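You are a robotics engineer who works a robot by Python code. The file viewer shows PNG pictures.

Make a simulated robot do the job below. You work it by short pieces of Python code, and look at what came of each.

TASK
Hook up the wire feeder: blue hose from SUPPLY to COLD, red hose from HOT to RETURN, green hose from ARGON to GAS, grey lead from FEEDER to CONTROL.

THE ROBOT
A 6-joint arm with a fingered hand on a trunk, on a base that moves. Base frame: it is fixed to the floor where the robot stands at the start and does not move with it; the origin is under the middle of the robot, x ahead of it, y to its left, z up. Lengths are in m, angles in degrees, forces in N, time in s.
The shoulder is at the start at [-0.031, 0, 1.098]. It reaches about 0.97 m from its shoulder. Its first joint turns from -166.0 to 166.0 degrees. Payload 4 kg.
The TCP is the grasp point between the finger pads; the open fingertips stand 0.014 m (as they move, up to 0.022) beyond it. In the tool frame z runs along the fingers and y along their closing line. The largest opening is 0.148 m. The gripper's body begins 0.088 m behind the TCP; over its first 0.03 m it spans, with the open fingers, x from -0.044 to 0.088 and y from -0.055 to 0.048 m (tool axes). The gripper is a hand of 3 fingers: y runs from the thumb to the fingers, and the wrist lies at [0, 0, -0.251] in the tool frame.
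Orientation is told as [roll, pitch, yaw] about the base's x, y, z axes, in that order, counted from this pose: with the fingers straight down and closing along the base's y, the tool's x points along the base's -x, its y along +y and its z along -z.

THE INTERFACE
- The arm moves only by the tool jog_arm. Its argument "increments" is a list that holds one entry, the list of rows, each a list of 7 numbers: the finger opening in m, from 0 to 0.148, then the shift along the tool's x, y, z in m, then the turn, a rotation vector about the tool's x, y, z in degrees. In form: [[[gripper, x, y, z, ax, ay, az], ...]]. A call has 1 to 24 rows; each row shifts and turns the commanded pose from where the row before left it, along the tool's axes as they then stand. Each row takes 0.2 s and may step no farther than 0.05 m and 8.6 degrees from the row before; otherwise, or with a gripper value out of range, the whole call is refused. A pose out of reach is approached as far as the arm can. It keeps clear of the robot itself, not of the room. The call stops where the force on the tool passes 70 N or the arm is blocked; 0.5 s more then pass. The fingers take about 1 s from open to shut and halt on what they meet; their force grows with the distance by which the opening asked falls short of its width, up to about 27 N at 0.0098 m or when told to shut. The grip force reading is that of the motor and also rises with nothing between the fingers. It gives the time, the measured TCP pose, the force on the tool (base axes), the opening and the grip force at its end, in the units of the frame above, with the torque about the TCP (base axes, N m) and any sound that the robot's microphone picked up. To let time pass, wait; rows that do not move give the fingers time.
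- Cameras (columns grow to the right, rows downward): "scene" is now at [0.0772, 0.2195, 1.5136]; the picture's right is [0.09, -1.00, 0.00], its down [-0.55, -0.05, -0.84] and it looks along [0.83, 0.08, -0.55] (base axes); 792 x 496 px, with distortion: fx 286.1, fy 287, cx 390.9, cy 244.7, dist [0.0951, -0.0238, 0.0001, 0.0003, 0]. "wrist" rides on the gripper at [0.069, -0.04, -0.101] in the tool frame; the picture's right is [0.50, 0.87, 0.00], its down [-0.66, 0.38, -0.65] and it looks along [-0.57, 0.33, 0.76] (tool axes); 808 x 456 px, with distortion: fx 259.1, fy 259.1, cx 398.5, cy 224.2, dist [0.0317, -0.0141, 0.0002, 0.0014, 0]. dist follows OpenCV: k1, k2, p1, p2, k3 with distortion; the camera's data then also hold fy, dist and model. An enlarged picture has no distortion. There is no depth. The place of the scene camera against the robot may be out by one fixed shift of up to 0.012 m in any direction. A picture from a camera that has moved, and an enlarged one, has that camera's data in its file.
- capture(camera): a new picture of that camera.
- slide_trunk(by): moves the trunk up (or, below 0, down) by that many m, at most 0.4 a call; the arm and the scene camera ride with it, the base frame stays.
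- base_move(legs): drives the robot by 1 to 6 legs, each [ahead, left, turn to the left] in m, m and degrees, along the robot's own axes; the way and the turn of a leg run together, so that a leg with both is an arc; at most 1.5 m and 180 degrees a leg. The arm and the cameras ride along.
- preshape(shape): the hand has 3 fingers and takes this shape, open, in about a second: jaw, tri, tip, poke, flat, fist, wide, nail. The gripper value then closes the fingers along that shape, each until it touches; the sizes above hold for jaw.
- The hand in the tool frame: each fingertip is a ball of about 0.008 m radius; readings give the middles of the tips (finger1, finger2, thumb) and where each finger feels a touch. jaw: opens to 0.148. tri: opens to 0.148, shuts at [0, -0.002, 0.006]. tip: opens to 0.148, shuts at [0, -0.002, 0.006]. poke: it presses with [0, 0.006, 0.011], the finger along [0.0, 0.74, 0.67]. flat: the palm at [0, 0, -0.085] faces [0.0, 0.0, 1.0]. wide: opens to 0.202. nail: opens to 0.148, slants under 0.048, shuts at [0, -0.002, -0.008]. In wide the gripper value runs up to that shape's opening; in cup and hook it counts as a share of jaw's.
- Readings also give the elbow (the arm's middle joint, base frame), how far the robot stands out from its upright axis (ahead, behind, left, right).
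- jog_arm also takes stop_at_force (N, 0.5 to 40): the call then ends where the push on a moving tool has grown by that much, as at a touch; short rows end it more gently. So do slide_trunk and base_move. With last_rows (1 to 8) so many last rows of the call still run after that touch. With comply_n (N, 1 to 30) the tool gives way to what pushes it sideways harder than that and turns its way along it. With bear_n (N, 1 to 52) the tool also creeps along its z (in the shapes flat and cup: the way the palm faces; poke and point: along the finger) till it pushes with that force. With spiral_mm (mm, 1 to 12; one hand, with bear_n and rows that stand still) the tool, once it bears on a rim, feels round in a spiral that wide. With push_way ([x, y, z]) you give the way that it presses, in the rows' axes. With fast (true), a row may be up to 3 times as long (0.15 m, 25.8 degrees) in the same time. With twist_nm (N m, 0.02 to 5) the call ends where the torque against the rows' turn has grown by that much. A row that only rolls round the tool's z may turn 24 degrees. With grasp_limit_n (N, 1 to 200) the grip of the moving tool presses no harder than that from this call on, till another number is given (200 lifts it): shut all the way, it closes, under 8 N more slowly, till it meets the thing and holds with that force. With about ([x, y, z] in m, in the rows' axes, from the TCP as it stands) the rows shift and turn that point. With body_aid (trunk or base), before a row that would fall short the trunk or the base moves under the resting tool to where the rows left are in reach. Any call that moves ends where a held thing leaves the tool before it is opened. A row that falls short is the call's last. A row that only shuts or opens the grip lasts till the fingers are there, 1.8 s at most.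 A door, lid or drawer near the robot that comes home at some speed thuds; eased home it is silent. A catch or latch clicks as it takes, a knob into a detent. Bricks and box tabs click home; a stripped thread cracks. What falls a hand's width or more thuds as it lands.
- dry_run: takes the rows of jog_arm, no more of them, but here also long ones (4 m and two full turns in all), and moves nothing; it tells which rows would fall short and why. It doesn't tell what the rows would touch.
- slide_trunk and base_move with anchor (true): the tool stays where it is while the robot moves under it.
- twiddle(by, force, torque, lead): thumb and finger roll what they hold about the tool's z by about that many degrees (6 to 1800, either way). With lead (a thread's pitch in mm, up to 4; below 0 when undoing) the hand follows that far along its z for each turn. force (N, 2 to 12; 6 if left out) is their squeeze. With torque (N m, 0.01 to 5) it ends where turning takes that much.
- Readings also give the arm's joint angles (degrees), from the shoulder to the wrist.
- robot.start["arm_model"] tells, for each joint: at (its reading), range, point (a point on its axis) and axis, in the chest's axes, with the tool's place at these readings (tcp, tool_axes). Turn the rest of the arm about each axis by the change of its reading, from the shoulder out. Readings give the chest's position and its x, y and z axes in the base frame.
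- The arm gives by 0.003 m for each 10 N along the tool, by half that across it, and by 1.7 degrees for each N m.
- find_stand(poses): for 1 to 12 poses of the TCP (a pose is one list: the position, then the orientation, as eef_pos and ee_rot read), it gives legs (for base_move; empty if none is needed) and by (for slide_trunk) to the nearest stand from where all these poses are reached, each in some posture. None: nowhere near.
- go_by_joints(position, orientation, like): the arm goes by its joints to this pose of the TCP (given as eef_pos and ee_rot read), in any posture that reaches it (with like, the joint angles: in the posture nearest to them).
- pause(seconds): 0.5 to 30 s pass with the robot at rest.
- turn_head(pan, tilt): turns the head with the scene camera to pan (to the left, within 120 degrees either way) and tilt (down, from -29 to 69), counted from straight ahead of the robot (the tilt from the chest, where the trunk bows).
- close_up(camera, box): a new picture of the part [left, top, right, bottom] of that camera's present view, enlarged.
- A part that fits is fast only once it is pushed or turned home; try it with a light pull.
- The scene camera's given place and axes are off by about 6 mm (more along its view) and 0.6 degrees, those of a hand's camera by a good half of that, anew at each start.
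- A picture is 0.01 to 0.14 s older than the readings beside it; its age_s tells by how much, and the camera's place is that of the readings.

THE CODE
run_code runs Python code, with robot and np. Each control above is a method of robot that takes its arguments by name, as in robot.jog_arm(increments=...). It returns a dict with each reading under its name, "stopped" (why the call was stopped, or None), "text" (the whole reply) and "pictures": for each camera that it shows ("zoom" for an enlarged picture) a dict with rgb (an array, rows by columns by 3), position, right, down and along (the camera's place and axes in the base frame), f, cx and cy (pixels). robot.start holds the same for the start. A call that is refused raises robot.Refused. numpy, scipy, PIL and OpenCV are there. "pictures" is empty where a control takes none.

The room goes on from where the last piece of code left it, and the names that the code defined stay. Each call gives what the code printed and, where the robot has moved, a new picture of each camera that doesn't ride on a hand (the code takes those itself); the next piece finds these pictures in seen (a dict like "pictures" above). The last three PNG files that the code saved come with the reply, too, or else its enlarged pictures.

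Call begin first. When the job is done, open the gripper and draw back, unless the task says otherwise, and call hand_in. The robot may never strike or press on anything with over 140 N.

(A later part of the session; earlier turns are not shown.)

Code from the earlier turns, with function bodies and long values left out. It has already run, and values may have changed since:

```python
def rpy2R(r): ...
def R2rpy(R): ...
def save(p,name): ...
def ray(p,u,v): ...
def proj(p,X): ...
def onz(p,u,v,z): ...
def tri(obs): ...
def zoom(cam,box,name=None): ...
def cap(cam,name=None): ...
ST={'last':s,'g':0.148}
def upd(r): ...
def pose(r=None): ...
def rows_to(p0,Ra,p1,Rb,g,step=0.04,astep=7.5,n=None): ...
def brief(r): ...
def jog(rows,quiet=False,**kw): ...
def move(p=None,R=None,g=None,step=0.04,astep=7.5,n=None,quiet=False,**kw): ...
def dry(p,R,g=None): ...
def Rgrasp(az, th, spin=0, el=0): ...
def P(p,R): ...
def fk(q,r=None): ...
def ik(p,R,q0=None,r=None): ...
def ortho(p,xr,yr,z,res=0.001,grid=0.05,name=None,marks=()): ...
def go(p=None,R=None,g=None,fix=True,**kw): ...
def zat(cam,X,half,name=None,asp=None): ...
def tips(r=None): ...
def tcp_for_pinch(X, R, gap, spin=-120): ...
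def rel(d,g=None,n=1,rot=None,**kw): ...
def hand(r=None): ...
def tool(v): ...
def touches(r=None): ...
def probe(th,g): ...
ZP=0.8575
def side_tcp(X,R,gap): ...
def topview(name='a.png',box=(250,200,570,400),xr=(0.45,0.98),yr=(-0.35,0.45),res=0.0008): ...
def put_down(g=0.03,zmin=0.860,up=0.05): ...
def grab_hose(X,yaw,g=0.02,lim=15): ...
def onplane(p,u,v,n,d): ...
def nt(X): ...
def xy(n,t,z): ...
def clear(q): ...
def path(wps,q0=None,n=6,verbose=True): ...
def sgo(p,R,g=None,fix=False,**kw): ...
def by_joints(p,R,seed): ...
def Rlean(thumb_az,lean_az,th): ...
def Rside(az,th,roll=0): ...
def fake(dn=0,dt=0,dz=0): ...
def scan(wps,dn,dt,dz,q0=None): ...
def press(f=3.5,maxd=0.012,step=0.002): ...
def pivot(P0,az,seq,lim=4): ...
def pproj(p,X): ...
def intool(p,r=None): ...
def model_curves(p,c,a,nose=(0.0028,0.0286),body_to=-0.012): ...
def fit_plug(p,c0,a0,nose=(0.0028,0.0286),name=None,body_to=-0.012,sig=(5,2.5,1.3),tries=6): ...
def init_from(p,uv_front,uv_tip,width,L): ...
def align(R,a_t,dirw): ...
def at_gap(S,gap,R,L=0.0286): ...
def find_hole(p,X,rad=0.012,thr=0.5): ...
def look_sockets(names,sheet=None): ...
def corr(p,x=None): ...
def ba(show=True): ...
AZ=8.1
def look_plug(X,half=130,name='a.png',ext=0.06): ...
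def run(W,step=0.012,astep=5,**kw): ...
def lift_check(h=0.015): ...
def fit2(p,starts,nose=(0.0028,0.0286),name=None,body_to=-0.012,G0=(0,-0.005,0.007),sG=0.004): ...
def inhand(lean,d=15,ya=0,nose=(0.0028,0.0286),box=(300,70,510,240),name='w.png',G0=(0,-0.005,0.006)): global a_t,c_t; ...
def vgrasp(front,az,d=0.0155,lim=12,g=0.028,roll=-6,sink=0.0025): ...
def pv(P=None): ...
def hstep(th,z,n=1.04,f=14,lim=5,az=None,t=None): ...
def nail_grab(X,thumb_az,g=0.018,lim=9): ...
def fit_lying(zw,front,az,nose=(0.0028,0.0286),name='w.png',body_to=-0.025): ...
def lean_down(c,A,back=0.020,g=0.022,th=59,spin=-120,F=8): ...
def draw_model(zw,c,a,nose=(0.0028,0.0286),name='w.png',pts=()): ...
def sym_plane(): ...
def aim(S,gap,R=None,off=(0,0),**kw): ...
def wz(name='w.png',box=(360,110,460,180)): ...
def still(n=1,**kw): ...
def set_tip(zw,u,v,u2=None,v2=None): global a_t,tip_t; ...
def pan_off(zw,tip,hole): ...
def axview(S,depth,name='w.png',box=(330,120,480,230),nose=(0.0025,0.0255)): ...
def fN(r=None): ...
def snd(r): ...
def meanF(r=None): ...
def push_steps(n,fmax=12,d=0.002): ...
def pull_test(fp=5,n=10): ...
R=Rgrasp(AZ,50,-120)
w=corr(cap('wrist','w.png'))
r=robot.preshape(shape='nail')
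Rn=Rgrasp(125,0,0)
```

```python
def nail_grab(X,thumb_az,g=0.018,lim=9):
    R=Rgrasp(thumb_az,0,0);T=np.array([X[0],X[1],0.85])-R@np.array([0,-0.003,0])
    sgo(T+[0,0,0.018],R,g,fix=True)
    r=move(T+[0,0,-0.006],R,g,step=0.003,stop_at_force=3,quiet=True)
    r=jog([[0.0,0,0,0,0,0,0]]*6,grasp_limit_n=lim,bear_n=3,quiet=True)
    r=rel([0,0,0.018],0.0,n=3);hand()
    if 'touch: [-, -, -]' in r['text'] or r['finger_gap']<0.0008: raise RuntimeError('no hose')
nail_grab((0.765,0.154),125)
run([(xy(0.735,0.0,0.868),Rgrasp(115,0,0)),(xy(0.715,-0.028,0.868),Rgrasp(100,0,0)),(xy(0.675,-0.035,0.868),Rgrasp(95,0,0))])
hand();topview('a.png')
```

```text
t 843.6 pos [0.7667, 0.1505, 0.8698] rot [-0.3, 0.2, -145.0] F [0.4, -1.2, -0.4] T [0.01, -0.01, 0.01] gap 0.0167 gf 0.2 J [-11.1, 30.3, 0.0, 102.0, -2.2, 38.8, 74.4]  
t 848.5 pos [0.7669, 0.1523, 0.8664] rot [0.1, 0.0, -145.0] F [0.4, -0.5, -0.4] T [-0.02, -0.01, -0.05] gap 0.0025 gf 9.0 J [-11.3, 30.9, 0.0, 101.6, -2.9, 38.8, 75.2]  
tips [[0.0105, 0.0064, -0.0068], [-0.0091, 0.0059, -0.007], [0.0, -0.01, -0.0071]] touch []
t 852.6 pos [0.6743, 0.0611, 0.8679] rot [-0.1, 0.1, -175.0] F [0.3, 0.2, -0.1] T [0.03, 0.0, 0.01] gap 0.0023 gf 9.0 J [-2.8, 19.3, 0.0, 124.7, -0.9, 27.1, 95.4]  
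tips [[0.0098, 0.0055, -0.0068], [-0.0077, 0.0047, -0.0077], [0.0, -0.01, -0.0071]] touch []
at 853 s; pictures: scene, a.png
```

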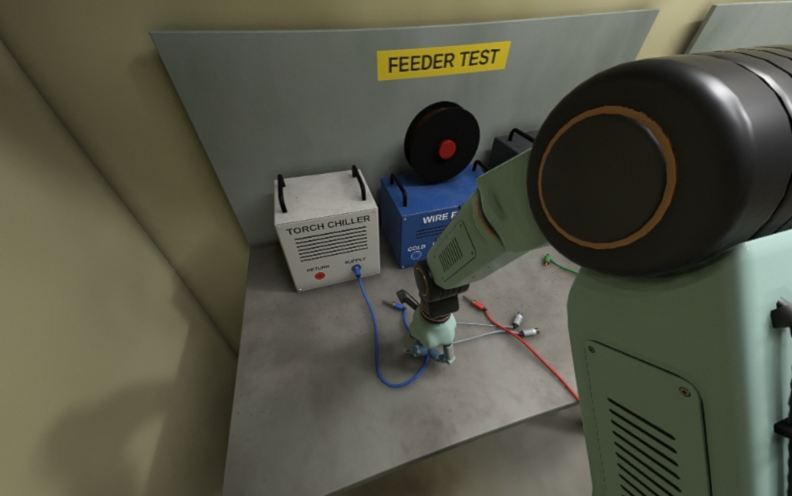

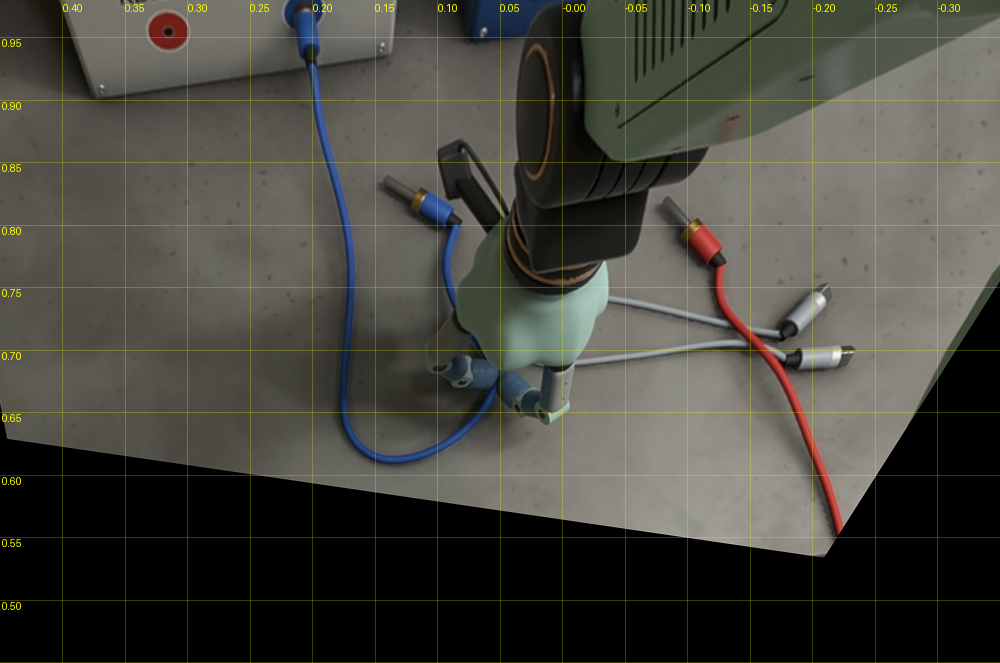

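```python
run([(xy(0.62,-0.02,0.866),Rgrasp(98,0,0))])
topview('a1.png')
put_down(0.025,0.848,0.05)
topview('a.png')
```

```text
t 854.0 pos [0.6136, 0.0666, 0.8651] rot [0.1, -0.1, -172.1] F [0.8, -0.2, -0.3] T [0.0, -0.05, 0.0] gap 0.0018 gf 9.4 J [-5.5, 14.7, 0.0, 135.4, -2.4, 21.1, 96.6]  
t 856.0 pos [0.6144, 0.067, 0.85] rot [0.1, -0.2, -172.2] F [0.2, -0.2, 1.1] T [0.0, -0.02, -0.04] gap 0.0018 gf 8.7 J [-5.5, 17.4, 0.0, 135.1, -2.6, 18.8, 96.8] STOP: stopped in row 5: the force on the tool changed by as much as was asked; the commanded pose now lies on the row's line, as far along as the tool got
t 858.9 pos [0.6135, 0.0659, 0.9015] rot [0.1, -0.2, -172.1] F [-0.3, 0.8, -0.1] T [-0.01, -0.01, -0.03] gap 0.0251 gf 0.0 J [-5.6, 9.2, 0.0, 134.6, -1.8, 27.6, 96.0]
at 860 s; pictures: scene, a1.png, a.png
```

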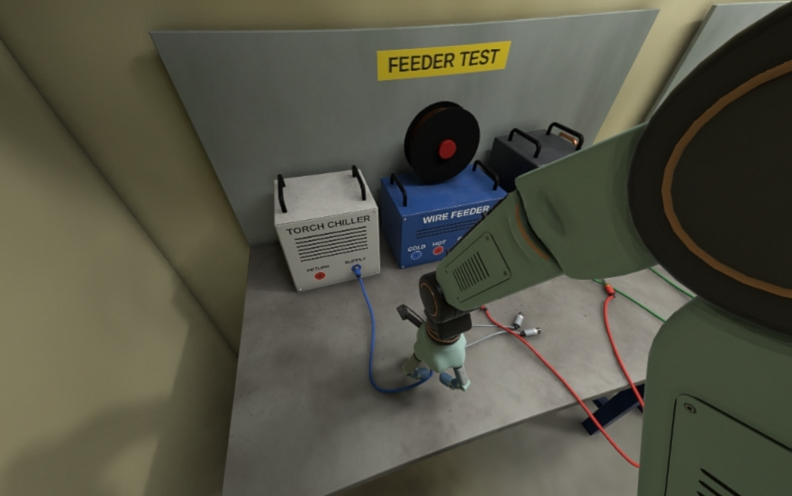

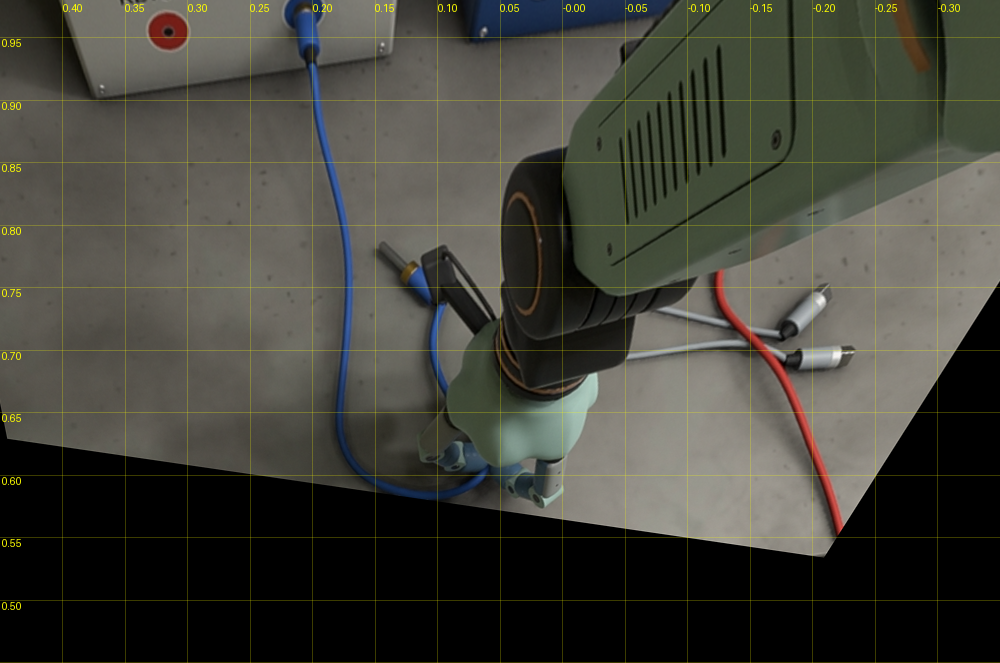

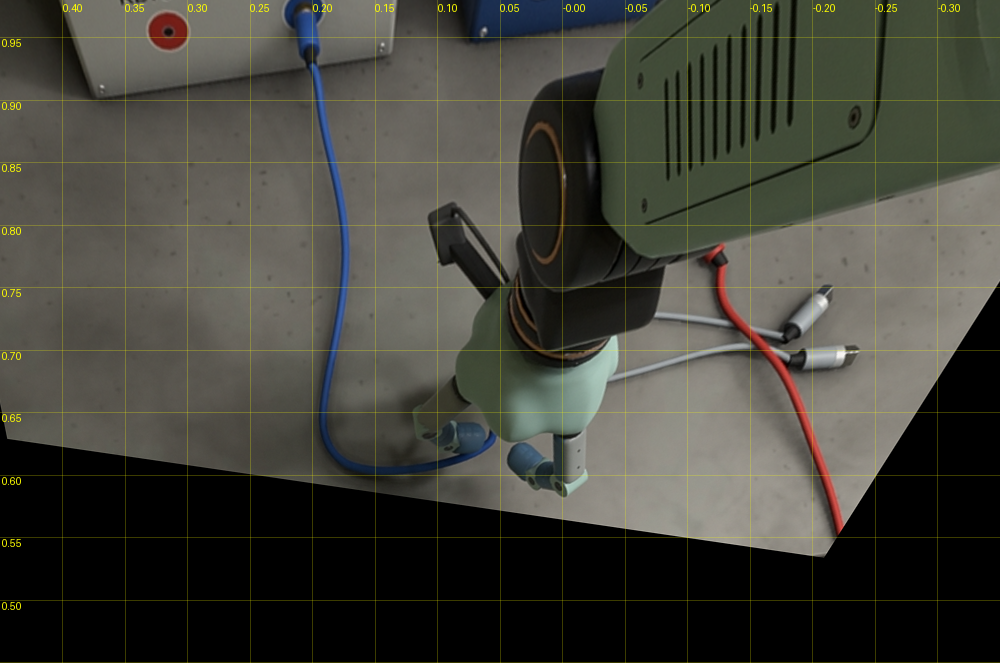

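```python
cap('wrist','w.png');zat('scene',pose()[0],55,'s.png');hand()
```

```text
tips [[0.018, 0.0099, -0.0076], [-0.0181, 0.0096, -0.008], [-0.0003, -0.0203, -0.009]] touch []
at 866 s; pictures: w.png, s.png
```

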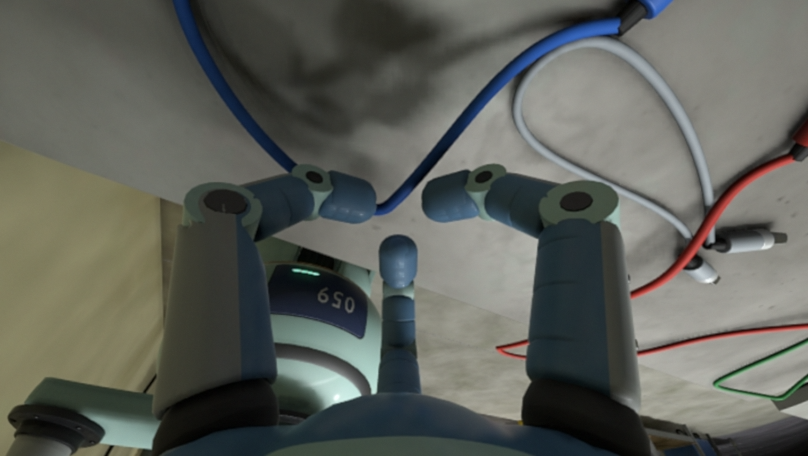

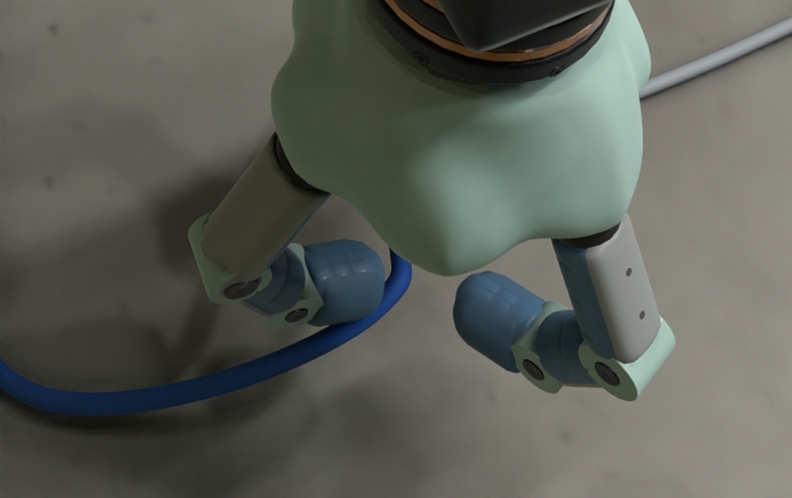

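```python
p,R=pose()
move([p[0],p[1],0.872],R,0.025,step=0.008)
jog([[0.06,0,0,0,0,0,0]]*3)
cap('wrist','w1.png')
rel([0,0,0.06],0.06,n=4)
cap('wrist','w.png');topview('a.png')
```

```text
t 867.5 pos [0.6172, 0.0652, 0.8711] rot [-0.1, -0.3, -172.0] F [0.9, 0.1, 0.0] T [0.02, 0.02, 0.02] gap 0.0255 gf 0.0 J [-5.3, 14.2, 0.0, 134.8, -2.1, 22.4, 96.0]  
t 868.9 pos [0.6172, 0.0653, 0.8714] rot [-0.1, -0.2, -172.0] F [-0.4, 0.8, 0.2] T [0.01, 0.03, -0.01] gap 0.0593 gf 0.0 J [-5.3, 14.2, 0.0, 134.8, -2.1, 22.4, 96.0]  
t 870.1 pos [0.6125, 0.0671, 0.9328] rot [0.0, -0.1, -172.0] F [-0.9, -1.1, -0.6] T [-0.02, 0.03, -0.01] gap 0.0595 gf 0.1 J [-5.8, 4.7, 0.0, 133.5, -1.6, 33.1, 95.9]
at 870 s; pictures: scene, w1.png, w.png, a.png
```

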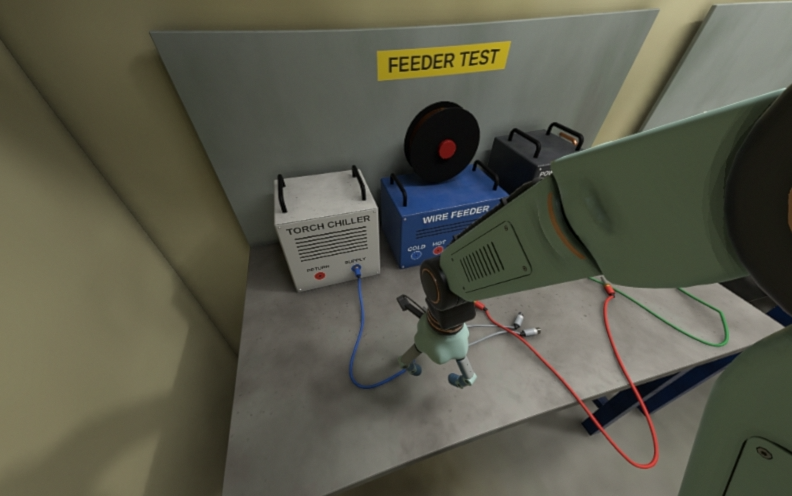

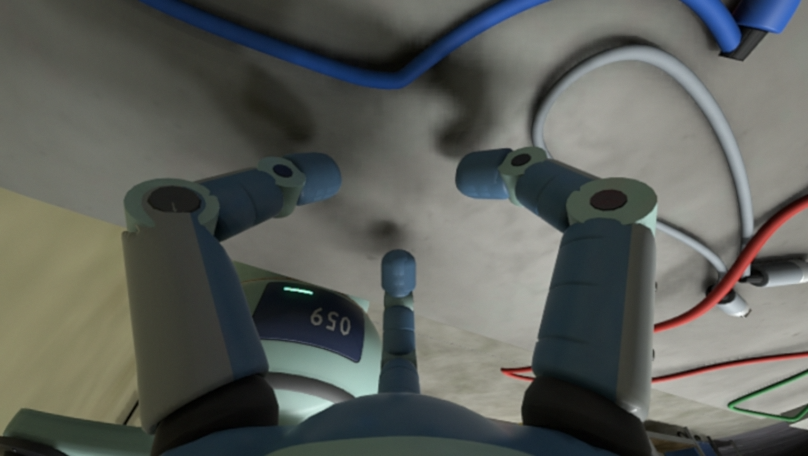

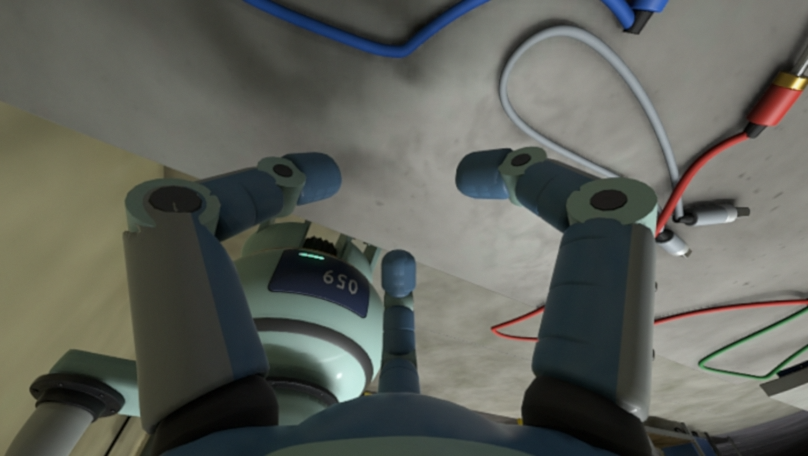

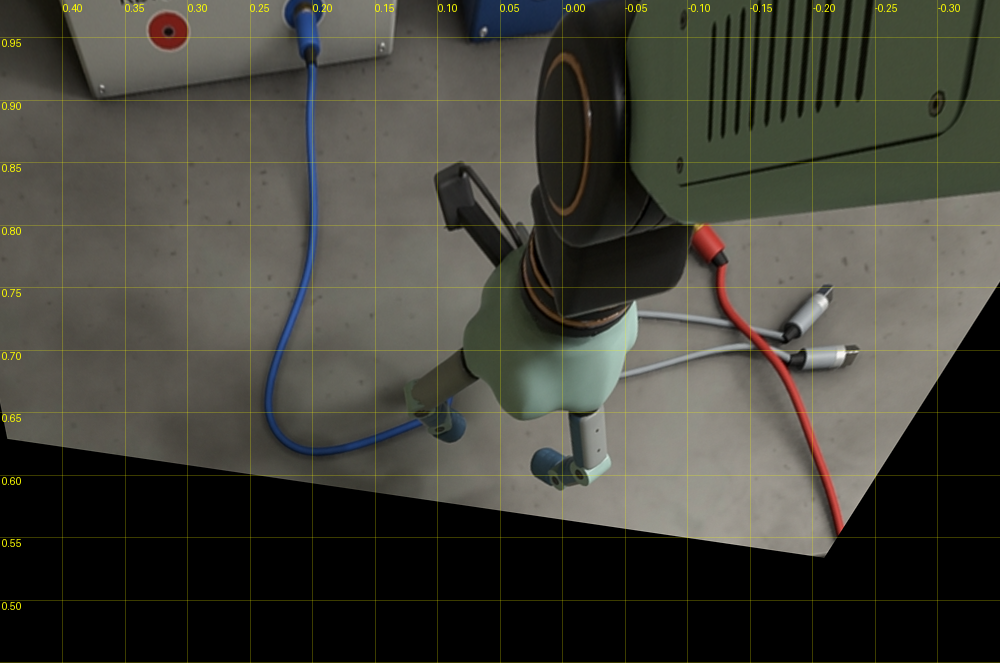

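```python
sgo(np.array([0.72,0.03,0.97]),Rgrasp(100,0,0),0.12)
w=corr(cap('wrist','w.png'))
ortho(w,(0.55,0.98),(-0.2,0.3),ZP,0.0006,0.05,'a.png');
```

```text
t 871.3 pos [0.7218, 0.0323, 0.9696] rot [0.0, 0.2, -170.1] F [-1.2, -0.1, -0.7] T [-0.04, 0.0, -0.03] gap 0.1192 gf 0.0 J [2.0, 12.3, 0.0, 112.7, 0.6, 46.1, 84.5]
at 871 s; pictures: scene, w.png, a.png
```

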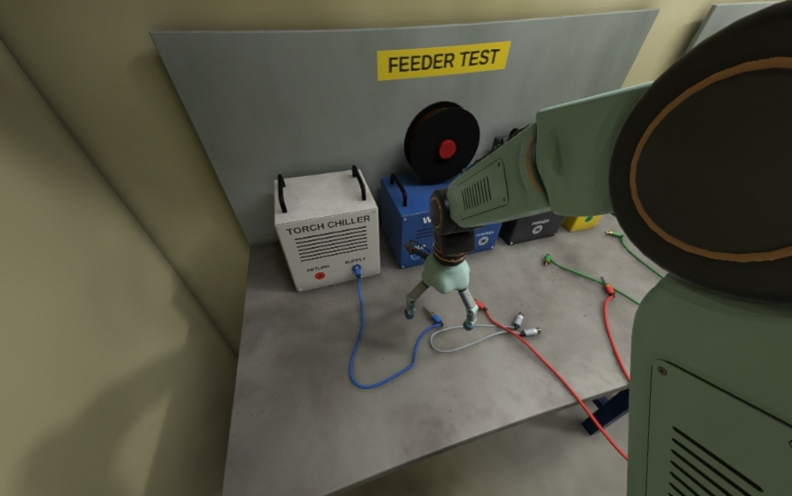

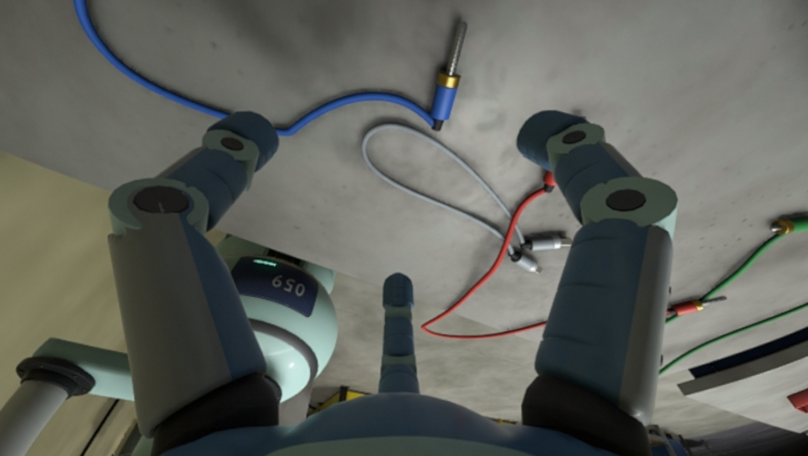

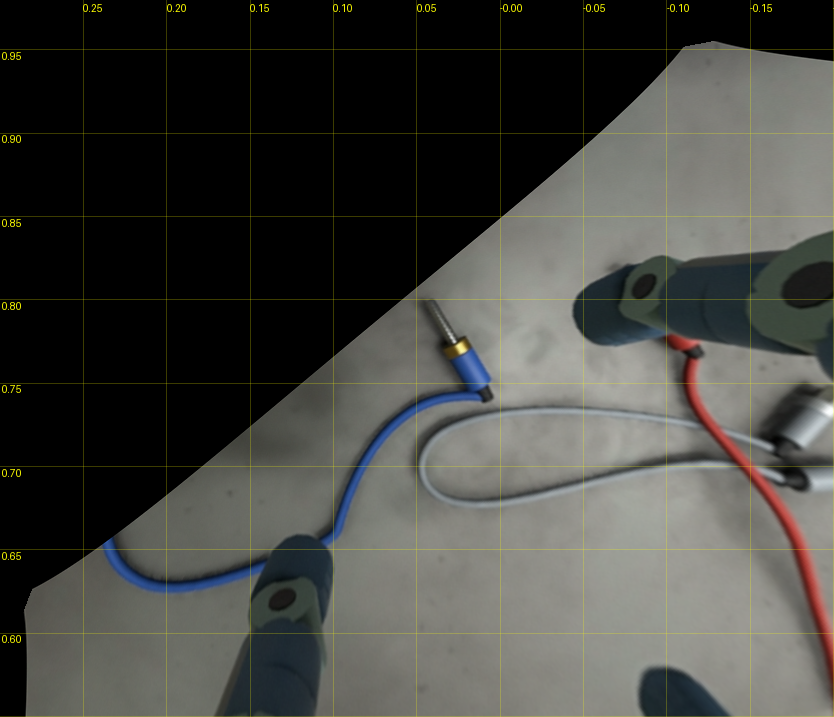

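```python
r=robot.preshape(shape='tri');upd(r);ST['g']=0.148
jog([[0.03,0,0,0,0,0,0]]*2,quiet=True)
R=Rgrasp(5,59,-120)
T=tcp_for_pinch([0.793,0.039,0.861],R,0.03)
by_joints(T+[-0.02,0,0.11],R,[0,20,0,130,10,-52,50])
sgo(T+[0,0,0.025],R,0.03,fix=True)
zw=look_plug([0.775,0.03],half=130)
```

```text
target q [  2.  10.   0. 146.   0. -44.  60.] 0.0
clear 0.136
t 877.6 pos [0.7747, 0.0383, 0.9841] rot [39.9, 48.1, -126.7] F [-0.7, 0.2, 0.5] T [-0.01, 0.03, -0.01] gap 0.0303 gf 0.0 J [1.4, 10.5, 0.0, 146.2, 0.3, -44.7, 60.2]  
t 878.6 pos [0.7944, 0.0387, 0.8996] rot [39.9, 48.1, -126.6] F [-0.8, -0.4, -0.8] T [0.0, -0.01, -0.01] gap 0.0303 gf 0.1 J [1.9, 28.2, 0.0, 141.6, -0.2, -57.8, 60.4]
at 879 s; pictures: scene, w.png, a.png
```

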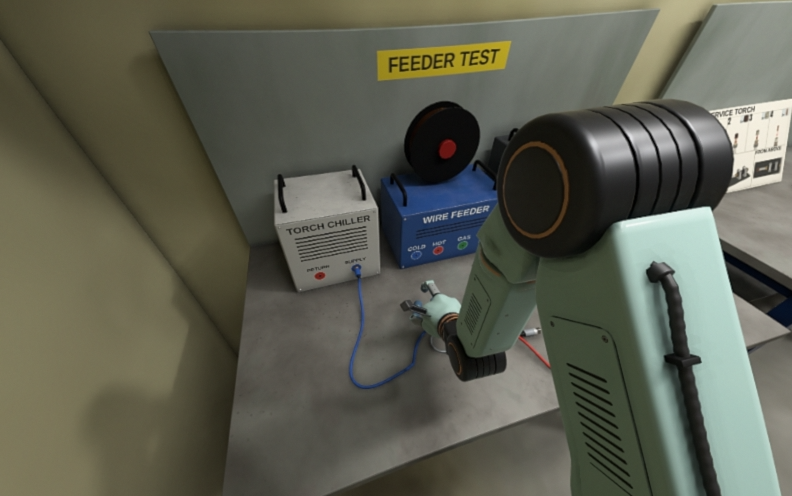

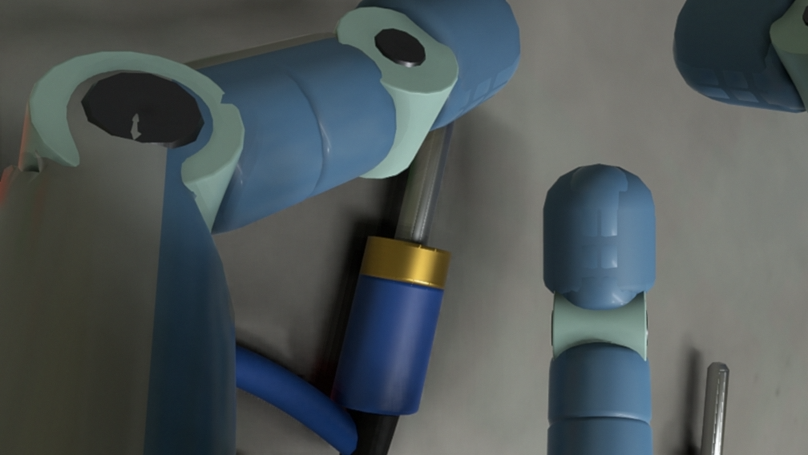

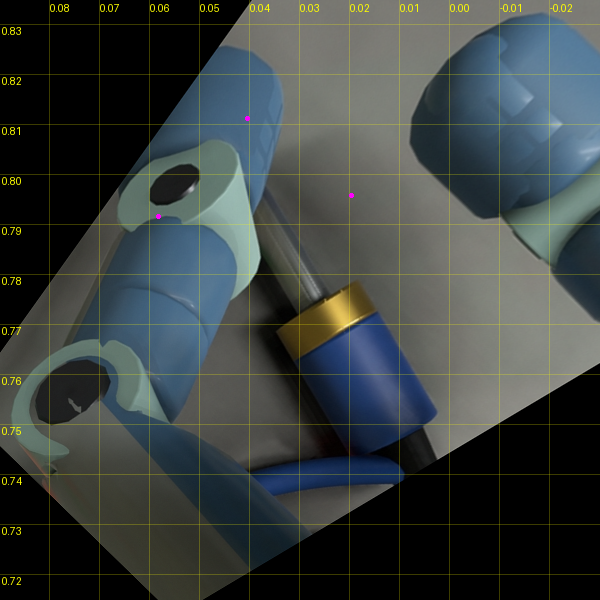

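```python
T=tcp_for_pinch([0.788,0.037,0.8595],R,0.03)
r=move(T+[0,0,0.006],R,0.03,step=0.01,quiet=True)
r=move(T,R,0.03,step=0.003,stop_at_force=3);print(tips())
r=move(pose()[0]+[0.002,-0.022,0.0005],R,0.03,step=0.005,stop_at_force=4)
r=move(pose()[0]+[0.001,-0.016,0.0],R,0.03,step=0.005,stop_at_force=4)
rel([0,0.005,0.0],0.03,quiet=True)
rel([-0.015,0,0.04],0.04,n=4)
zw=look_plug([0.775,0.01],half=130)
```

```text
t 880.2 pos [0.7876, 0.0351, 0.8718] rot [39.5, 47.6, -126.9] F [-0.6, 0.5, 0.3] T [0.01, -0.01, -0.01] gap 0.0303 gf 0.1 J [2.1, 33.2, 0.0, 141.2, -0.2, -61.9, 60.1]  
[[0.8047 0.0371 0.8877]
 [0.789  0.0161 0.8599]
 [0.7848 0.0547 0.8583]]
t 881.6 pos [0.7904, 0.014, 0.8717] rot [39.8, 48.0, -126.7] F [-0.4, -0.3, 0.8] T [0.03, 0.0, 0.0] gap 0.0303 gf 0.1 J [6.2, 33.7, 0.0, 141.1, -4.7, -62.8, 60.8]  
t 882.8 pos [0.7913, -0.0032, 0.8726] rot [39.8, 48.2, -126.8] F [-0.1, 0.0, -0.8] T [0.01, 0.02, -0.01] gap 0.0303 gf 0.1 J [9.3, 33.6, 0.0, 140.7, -8.0, -62.3, 61.2]  
t 884.7 pos [0.7739, 0.0025, 0.9116] rot [39.7, 48.0, -126.7] F [-0.7, 0.6, 0.4] T [0.03, -0.01, -0.01] gap 0.0403 gf 0.0 J [8.6, 25.6, 0.0, 145.3, -7.5, -58.9, 61.6]
at 885 s; pictures: scene, w.png, a.png
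```

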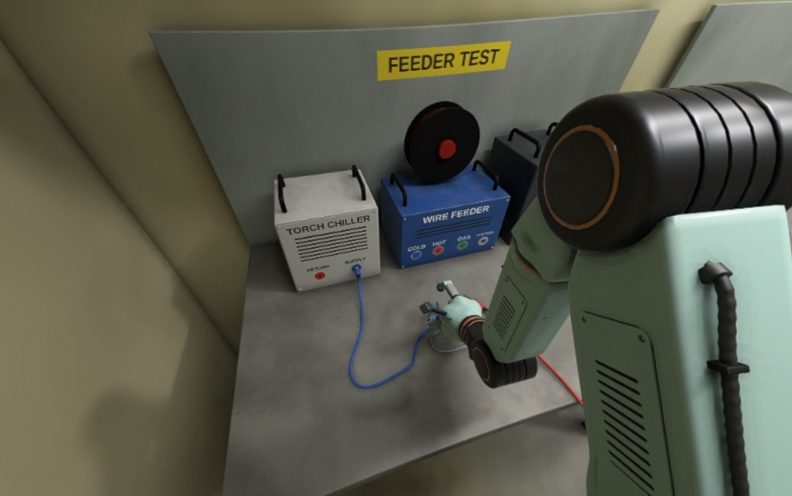

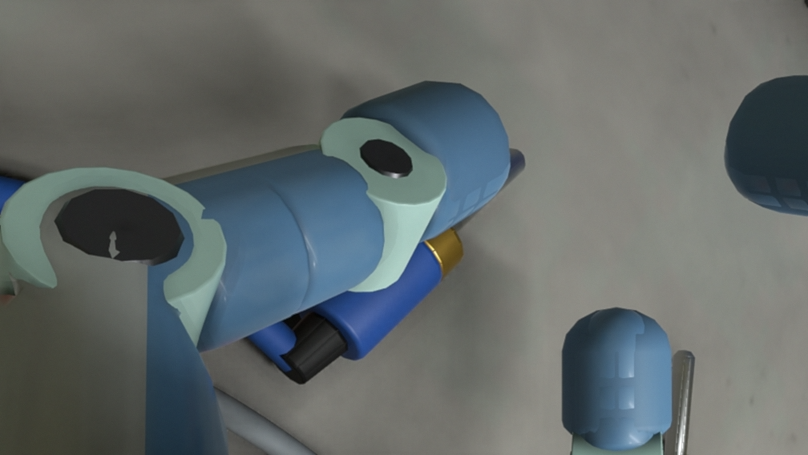

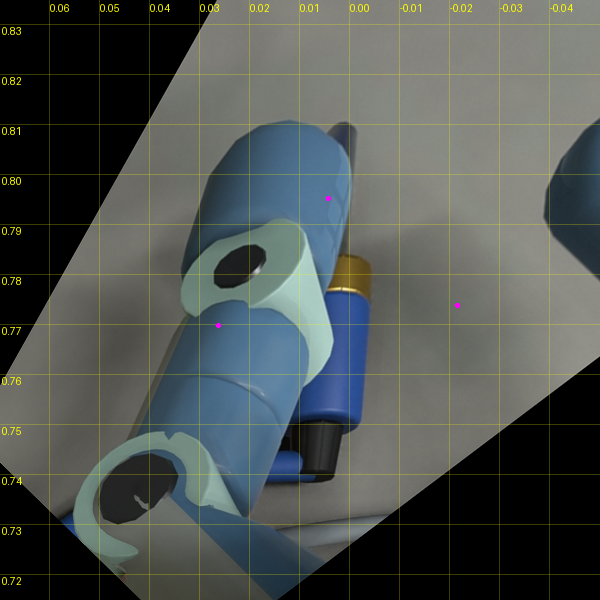

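```python
R=Rgrasp(-5,59,-120)
go(np.array([0.755,0.002,0.905]),R,0.06);still()
zw=look_plug([0.775,0.004],half=110)
c,A=fit_lying(zw,(0.781,0.0035),-5)
```

```text
t 885.8 pos [0.7657, 0.0027, 0.908] rot [39.7, 48.0, -132.5] F [-0.1, -0.9, 0.4] T [-0.01, -0.02, -0.02] gap 0.0597 gf 0.1 J [4.5, 26.1, 0.0, 146.6, 2.6, -60.6, 61.0]  
t 886.1 pos [0.7657, 0.0028, 0.9081] rot [39.7, 48.0, -132.5] F [-0.3, 0.3, 0.4] T [0.0, 0.01, 0.0] gap 0.0597 gf 0.1 J [4.5, 26.1, 0.0, 146.6, 2.6, -60.6, 61.0]  
front [0.7792 0.005  0.8576] az -5.5 fit -0.97
at 886 s; pictures: scene, a.png, w.png
```

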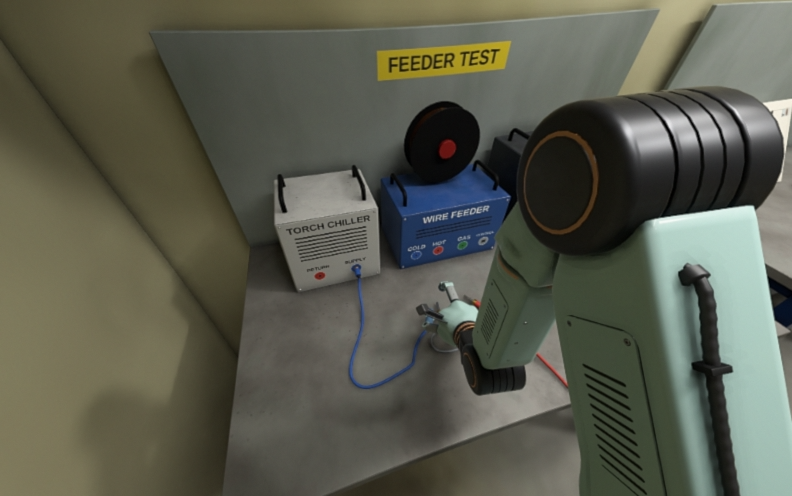

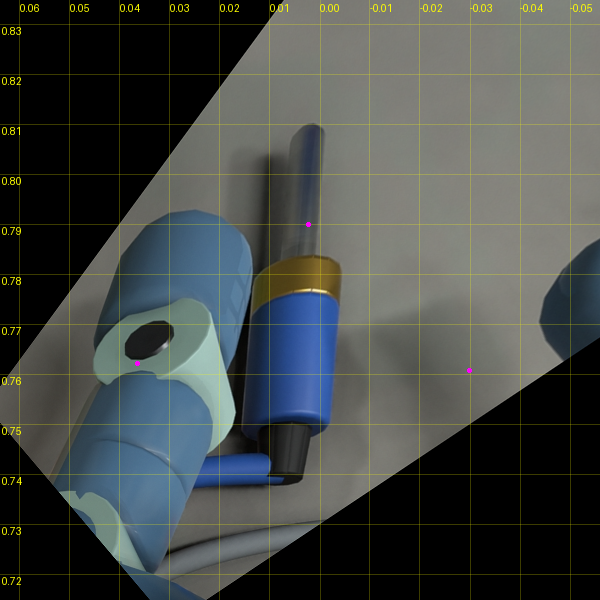

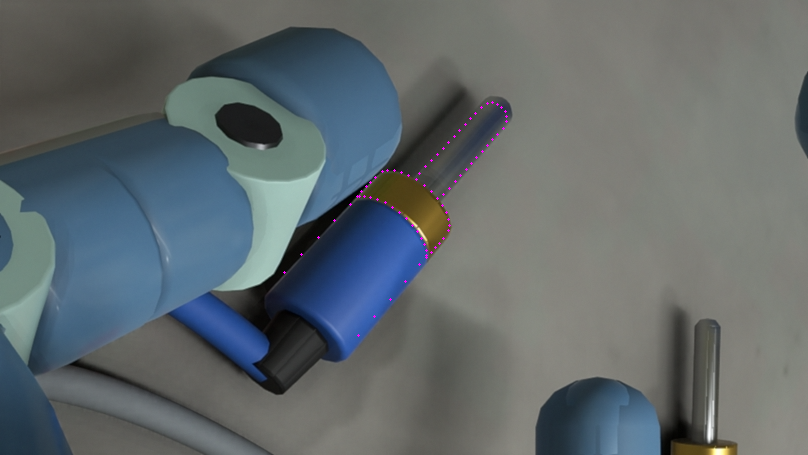

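```python
lean_down(c,A)
zw=zoom('wrist',(300,70,510,240),'w.png')
```

```text
t 887.8 pos [0.759, 0.008, 0.8905] rot [39.6, 48.1, -137.4] F [0.2, 0.9, -0.1] T [-0.02, 0.02, -0.02] gap 0.0208 gf 0.0 J [-0.4, 29.6, 0.0, 146.7, 12.0, -64.1, 61.4]  
t 890.1 pos [0.7568, 0.0068, 0.8725] rot [39.4, 48.0, -137.2] F [1.1, -1.6, 2.7] T [-0.06, 0.05, 0.04] gap 0.0222 gf 0.0 J [-0.3, 33.7, 0.0, 145.9, 11.6, -67.3, 62.1] STOP: stopped in row 9: the force on the tool changed by as much as was asked; the commanded pose now lies on the row's line, as far along as the tool got
t 892.1 pos [0.758, 0.0078, 0.8701] rot [39.6, 47.8, -137.4] F [-0.9, 1.1, 8.3] T [-0.13, 0.19, -0.07] gap 0.0215 gf 0.1 J [-0.4, 33.8, 0.0, 145.7, 11.8, -67.1, 62.0]  
tips [[0.0161, 0.0105, 0.006], [-0.0158, 0.0103, 0.0063], [-0.0006, -0.0189, 0.0061]] touch []
[[ 0.7729  0.0053  0.8834]
 [ 0.7573 -0.009   0.8595]
 [ 0.7596  0.0238  0.8584]]
at 892 s; pictures: scene, w.png
```

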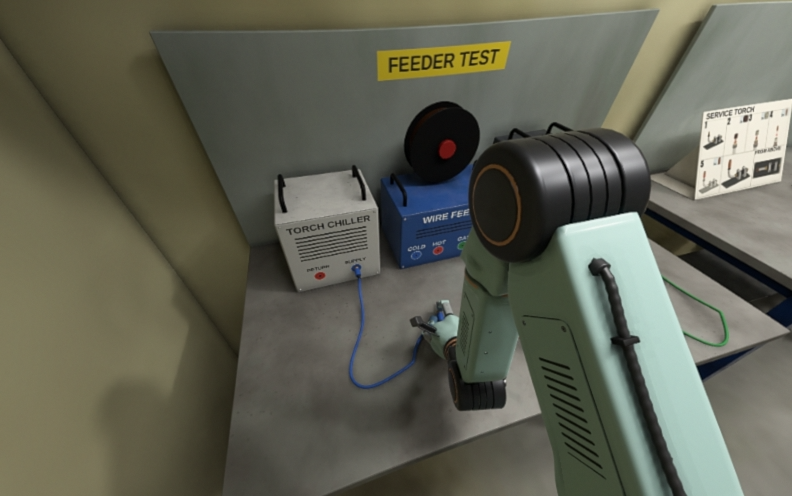

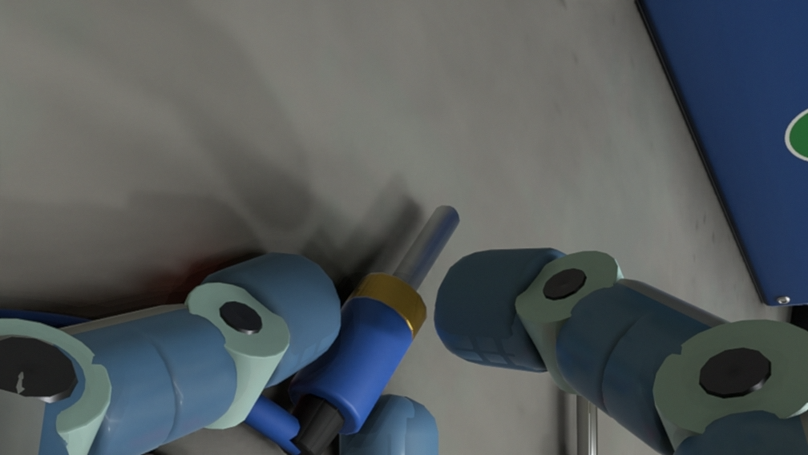

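```python
R=Rgrasp(A,55,-120);a=np.array([np.cos(np.radians(A)),np.sin(np.radians(A)),0])
T=tcp_for_pinch(np.array([c[0],c[1],0.8585])-0.020*a,R,0.022)
r=move(T,R,0.022,n=3)
for k in range(5):
    r=jog([[0.022]+tool([0,0,-0.001])+[0,0,0]]+[[0.022,0,0,0,0,0,0]]*2,quiet=True)
    if r['ft_force'][2]>7: break
brief(r);hand();print(tips())
```

```text
t 893.2 pos [0.7595, 0.0065, 0.8685] rot [36.0, 45.3, -140.2] F [-0.3, 0.3, 7.7] T [-0.07, 0.1, -0.04] gap 0.0231 gf 0.0 J [-0.1, 31.2, 0.0, 144.8, 12.0, -60.1, 61.1]  
t 893.9 pos [0.7595, 0.0064, 0.8686] rot [36.0, 45.3, -140.1] F [-1.2, 0.7, 9.2] T [-0.09, 0.07, -0.04] gap 0.0222 gf 0.1 J [-0.1, 31.3, 0.0, 144.8, 12.0, -60.2, 61.1]  
tips [[0.0161, 0.0105, 0.006], [-0.0164, 0.0096, 0.0061], [0.0005, -0.0177, 0.0065]] touch ['touch: [-, [-0.0239, 0.0085, 0.0108], [-0.0054, -0.0193, 0.0147]]']
[[ 0.7752  0.0038  0.881 ]
 [ 0.7575 -0.01    0.8574]
 [ 0.7616  0.0218  0.8579]]
at 894 s; pictures: scene
```

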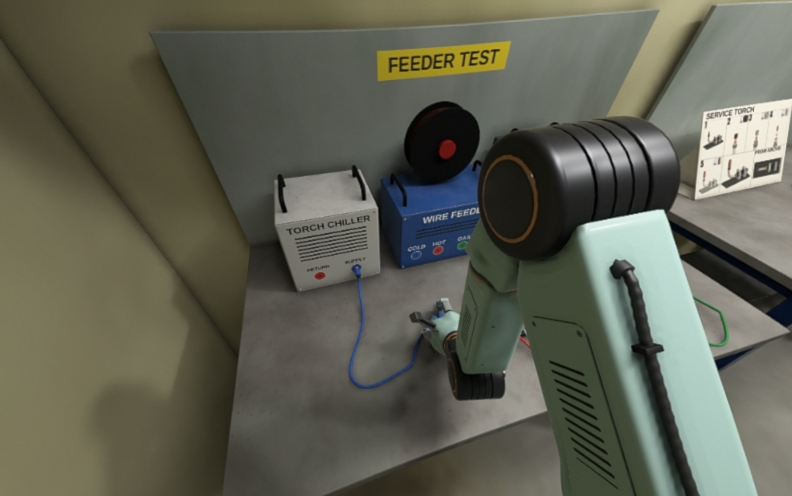

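```python
def lean_close():
    r=jog([[0.0,0,0,0,0,0,0]]*6,grasp_limit_n=3);hand();print(tips())
    r=jog([[0.0]+tool([0,0,0.003])+[0,0,0]]*4);hand()
    r=jog([[0.0,0,0,0,0,0,0]]*3,grasp_limit_n=10);hand()
    return corr(zoom('wrist',(300,70,510,240),'w.png'))
zw=lean_close()
```

```text
t 895.3 pos [0.7598, 0.0064, 0.8687] rot [35.8, 45.5, -140.2] F [0.2, 1.0, 5.1] T [-0.02, 0.03, -0.04] gap 0.0132 gf 3.2 J [-0.1, 31.5, 0.0, 144.7, 11.9, -60.3, 61.3]  
tips [[0.0067, 0.0039, 0.0059], [-0.014, 0.0095, 0.0061], [-0.0001, -0.0146, 0.0046]] touch ['touch: [[0.0038, 0.0027, 0.0113], [-0.011, 0.0046, 0.0053], [-0.0036, -0.0112, 0.0083]]']
[[ 0.769   0.0055  0.8717]
 [ 0.7591 -0.0088  0.8591]
 [ 0.7606  0.019   0.86  ]]
t 896.8 pos [0.7603, 0.0067, 0.8796] rot [35.8, 45.3, -140.2] F [-0.1, 0.8, -0.4] T [-0.01, -0.03, 0.01] gap 0.0007 gf 0.0 J [-0.2, 29.2, 0.0, 145.1, 12.3, -58.5, 60.8] STOP: stopped in row 4: the held thing left the tool; the commanded pose is now the measured one
tips [[0.004, 0.0032, 0.0058], [-0.0099, 0.006, 0.0063], [0.0003, -0.0111, 0.0074]] touch []
t 897.8 pos [0.7602, 0.0067, 0.8798] rot [35.9, 45.5, -140.2] F [0.1, 0.2, 1.8] T [0.01, 0.0, -0.01] gap 0.0 gf 4.4 J [-0.2, 29.1, 0.0, 145.2, 12.3, -58.5, 60.8]  
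tips [[0.0048, 0.0042, 0.0055], [-0.0075, 0.0045, 0.0074], [-0.0005, -0.007, 0.007]] touch []
at 898 s; pictures: scene, w.png
```

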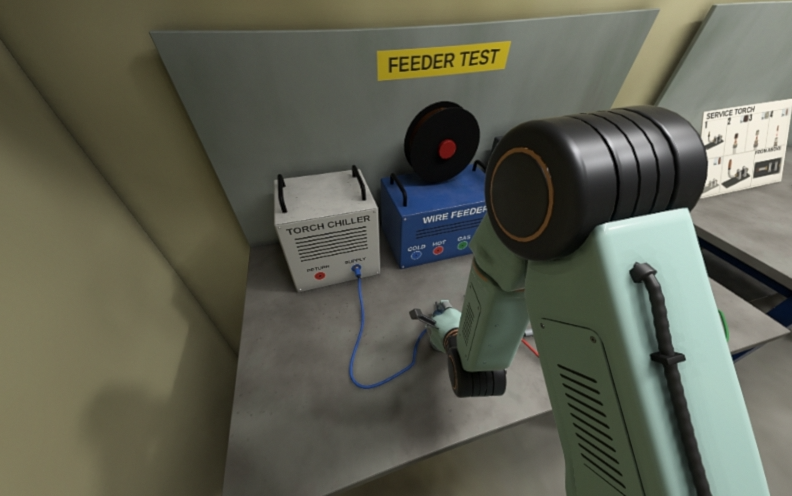

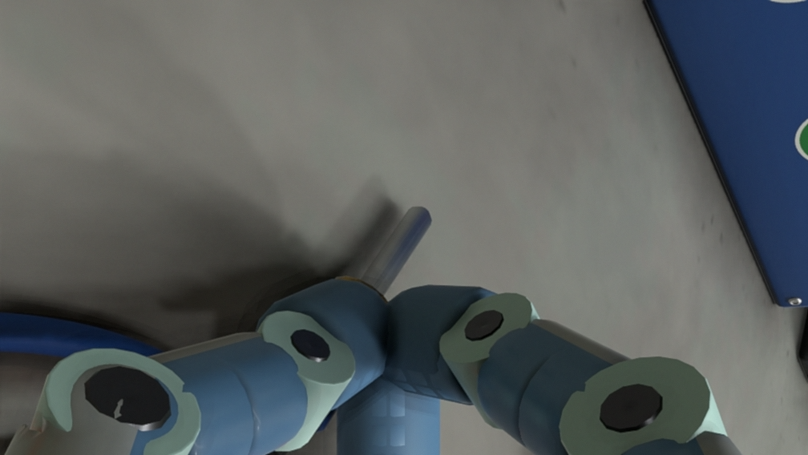

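```python
rel([0,0,0.02],0.0,n=2,quiet=True)
R=Rgrasp(-5,57,-120)
go(np.array([0.76,0.002,0.905]),R,0.06);still(2)
zw=look_plug([0.775,0.004],half=110)
c,A=fit_lying(zw,(0.779,0.005),-5)
```

```text
t 900.1 pos [0.7609, 0.0029, 0.9063] rot [37.7, 46.4, -138.1] F [0.8, 0.3, 0.0] T [0.03, 0.01, 0.02] gap 0.0594 gf 0.1 J [1.2, 24.9, 0.0, 146.6, 10.3, -57.4, 60.2]  
t 900.7 pos [0.761, 0.0027, 0.9063] rot [37.7, 46.5, -138.2] F [0.3, -0.5, -0.4] T [0.0, 0.0, 0.02] gap 0.0594 gf 0.0 J [1.2, 24.9, 0.0, 146.6, 10.3, -57.4, 60.2]  
front [0.7816 0.0052 0.8574] az -3.3 fit -0.93
at 901 s; pictures: scene, a.png, w.png
```

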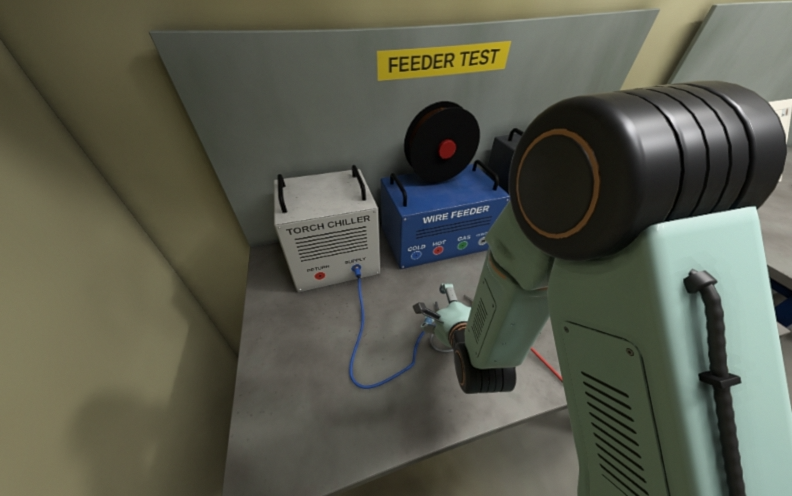

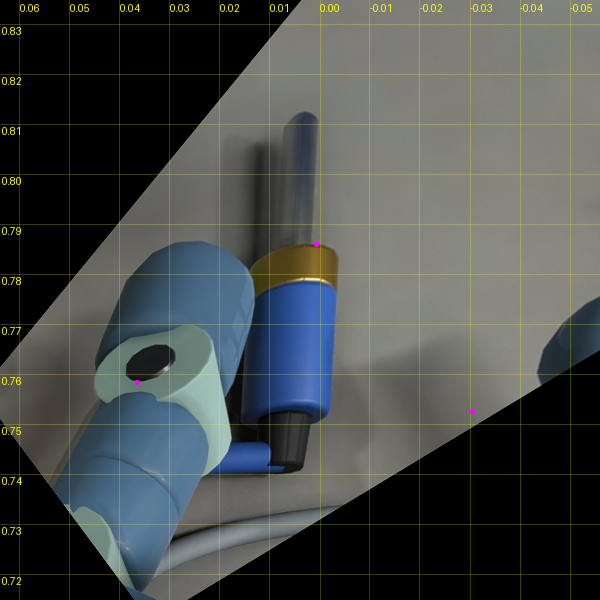

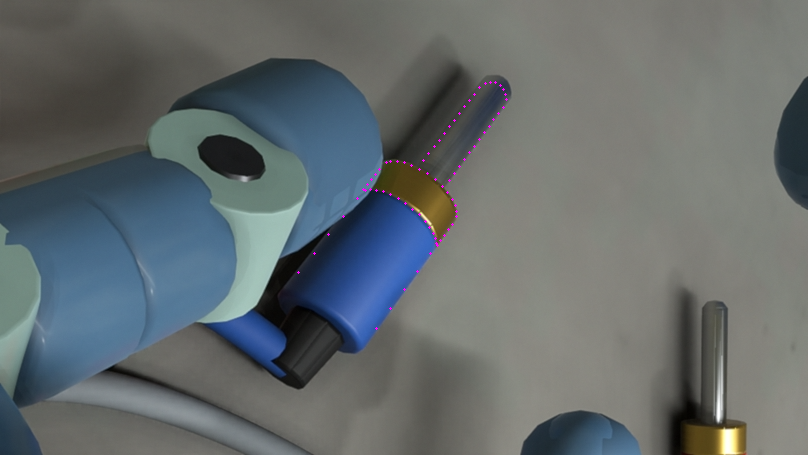

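```python
lean_down(c,A,back=0.018,th=57,F=8)
r=jog([[0.011]+tool([0,0,-0.0005])+[0,0,0]]*3+[[0.011,0,0,0,0,0,0]]*4,grasp_limit_n=8);hand();print(tips())
zw=zoom('wrist',(300,70,510,240),'w.png')
```

```text
t 902.2 pos [0.7643, 0.0061, 0.8903] rot [37.7, 46.6, -136.7] F [0.3, -0.2, 0.7] T [0.01, -0.05, 0.03] gap 0.0212 gf 0.0 J [1.6, 28.2, 0.0, 145.7, 8.3, -59.7, 60.7]  
t 904.5 pos [0.7641, 0.0068, 0.8694] rot [37.7, 46.6, -136.7] F [-0.6, -0.4, 1.7] T [0.0, 0.04, -0.04] gap 0.0218 gf 0.1 J [1.5, 32.4, 0.0, 144.7, 8.0, -63.0, 61.2] STOP: stopped in row 9: the force on the tool changed by as much as was asked; the commanded pose now lies on the row's line, as far along as the tool got
t 907.7 pos [0.764, 0.0071, 0.869] rot [37.4, 46.6, -136.4] F [0.5, 1.4, 9.5] T [0.07, -0.02, -0.02] gap 0.0222 gf 0.0 J [1.9, 32.5, 0.0, 144.7, 7.1, -62.8, 61.4]  
tips [[0.0163, 0.0086, 0.0061], [-0.0163, 0.0101, 0.0052], [0.0004, -0.018, 0.0053]] touch ['touch: [-, [-0.0243, 0.0082, 0.0111], [-0.0047, -0.0189, 0.0148]]']
[[ 0.7792  0.007   0.8811]
 [ 0.7625 -0.0097  0.8585]
 [ 0.7645  0.0229  0.8589]]
t 909.4 pos [0.7644, 0.0063, 0.8668] rot [37.4, 46.5, -136.5] F [-1.3, 0.2, 6.1] T [0.05, 0.03, -0.02] gap 0.0138 gf 8.2 J [1.9, 32.8, 0.0, 144.7, 7.1, -63.0, 61.4]  
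tips [[0.0067, 0.0042, 0.0025], [-0.0129, 0.0114, 0.0058], [-0.0007, -0.0131, 0.0056]] touch ['touch: [[0.0035, 0.0038, 0.0116], [-0.0103, 0.0067, 0.006], [-0.0021, -0.0098, 0.0075]]']
[[ 0.7708  0.0057  0.872 ]
 [ 0.7654 -0.0101  0.859 ]
 [ 0.7658  0.0172  0.8578]]
at 909 s; pictures: scene, w.png
```

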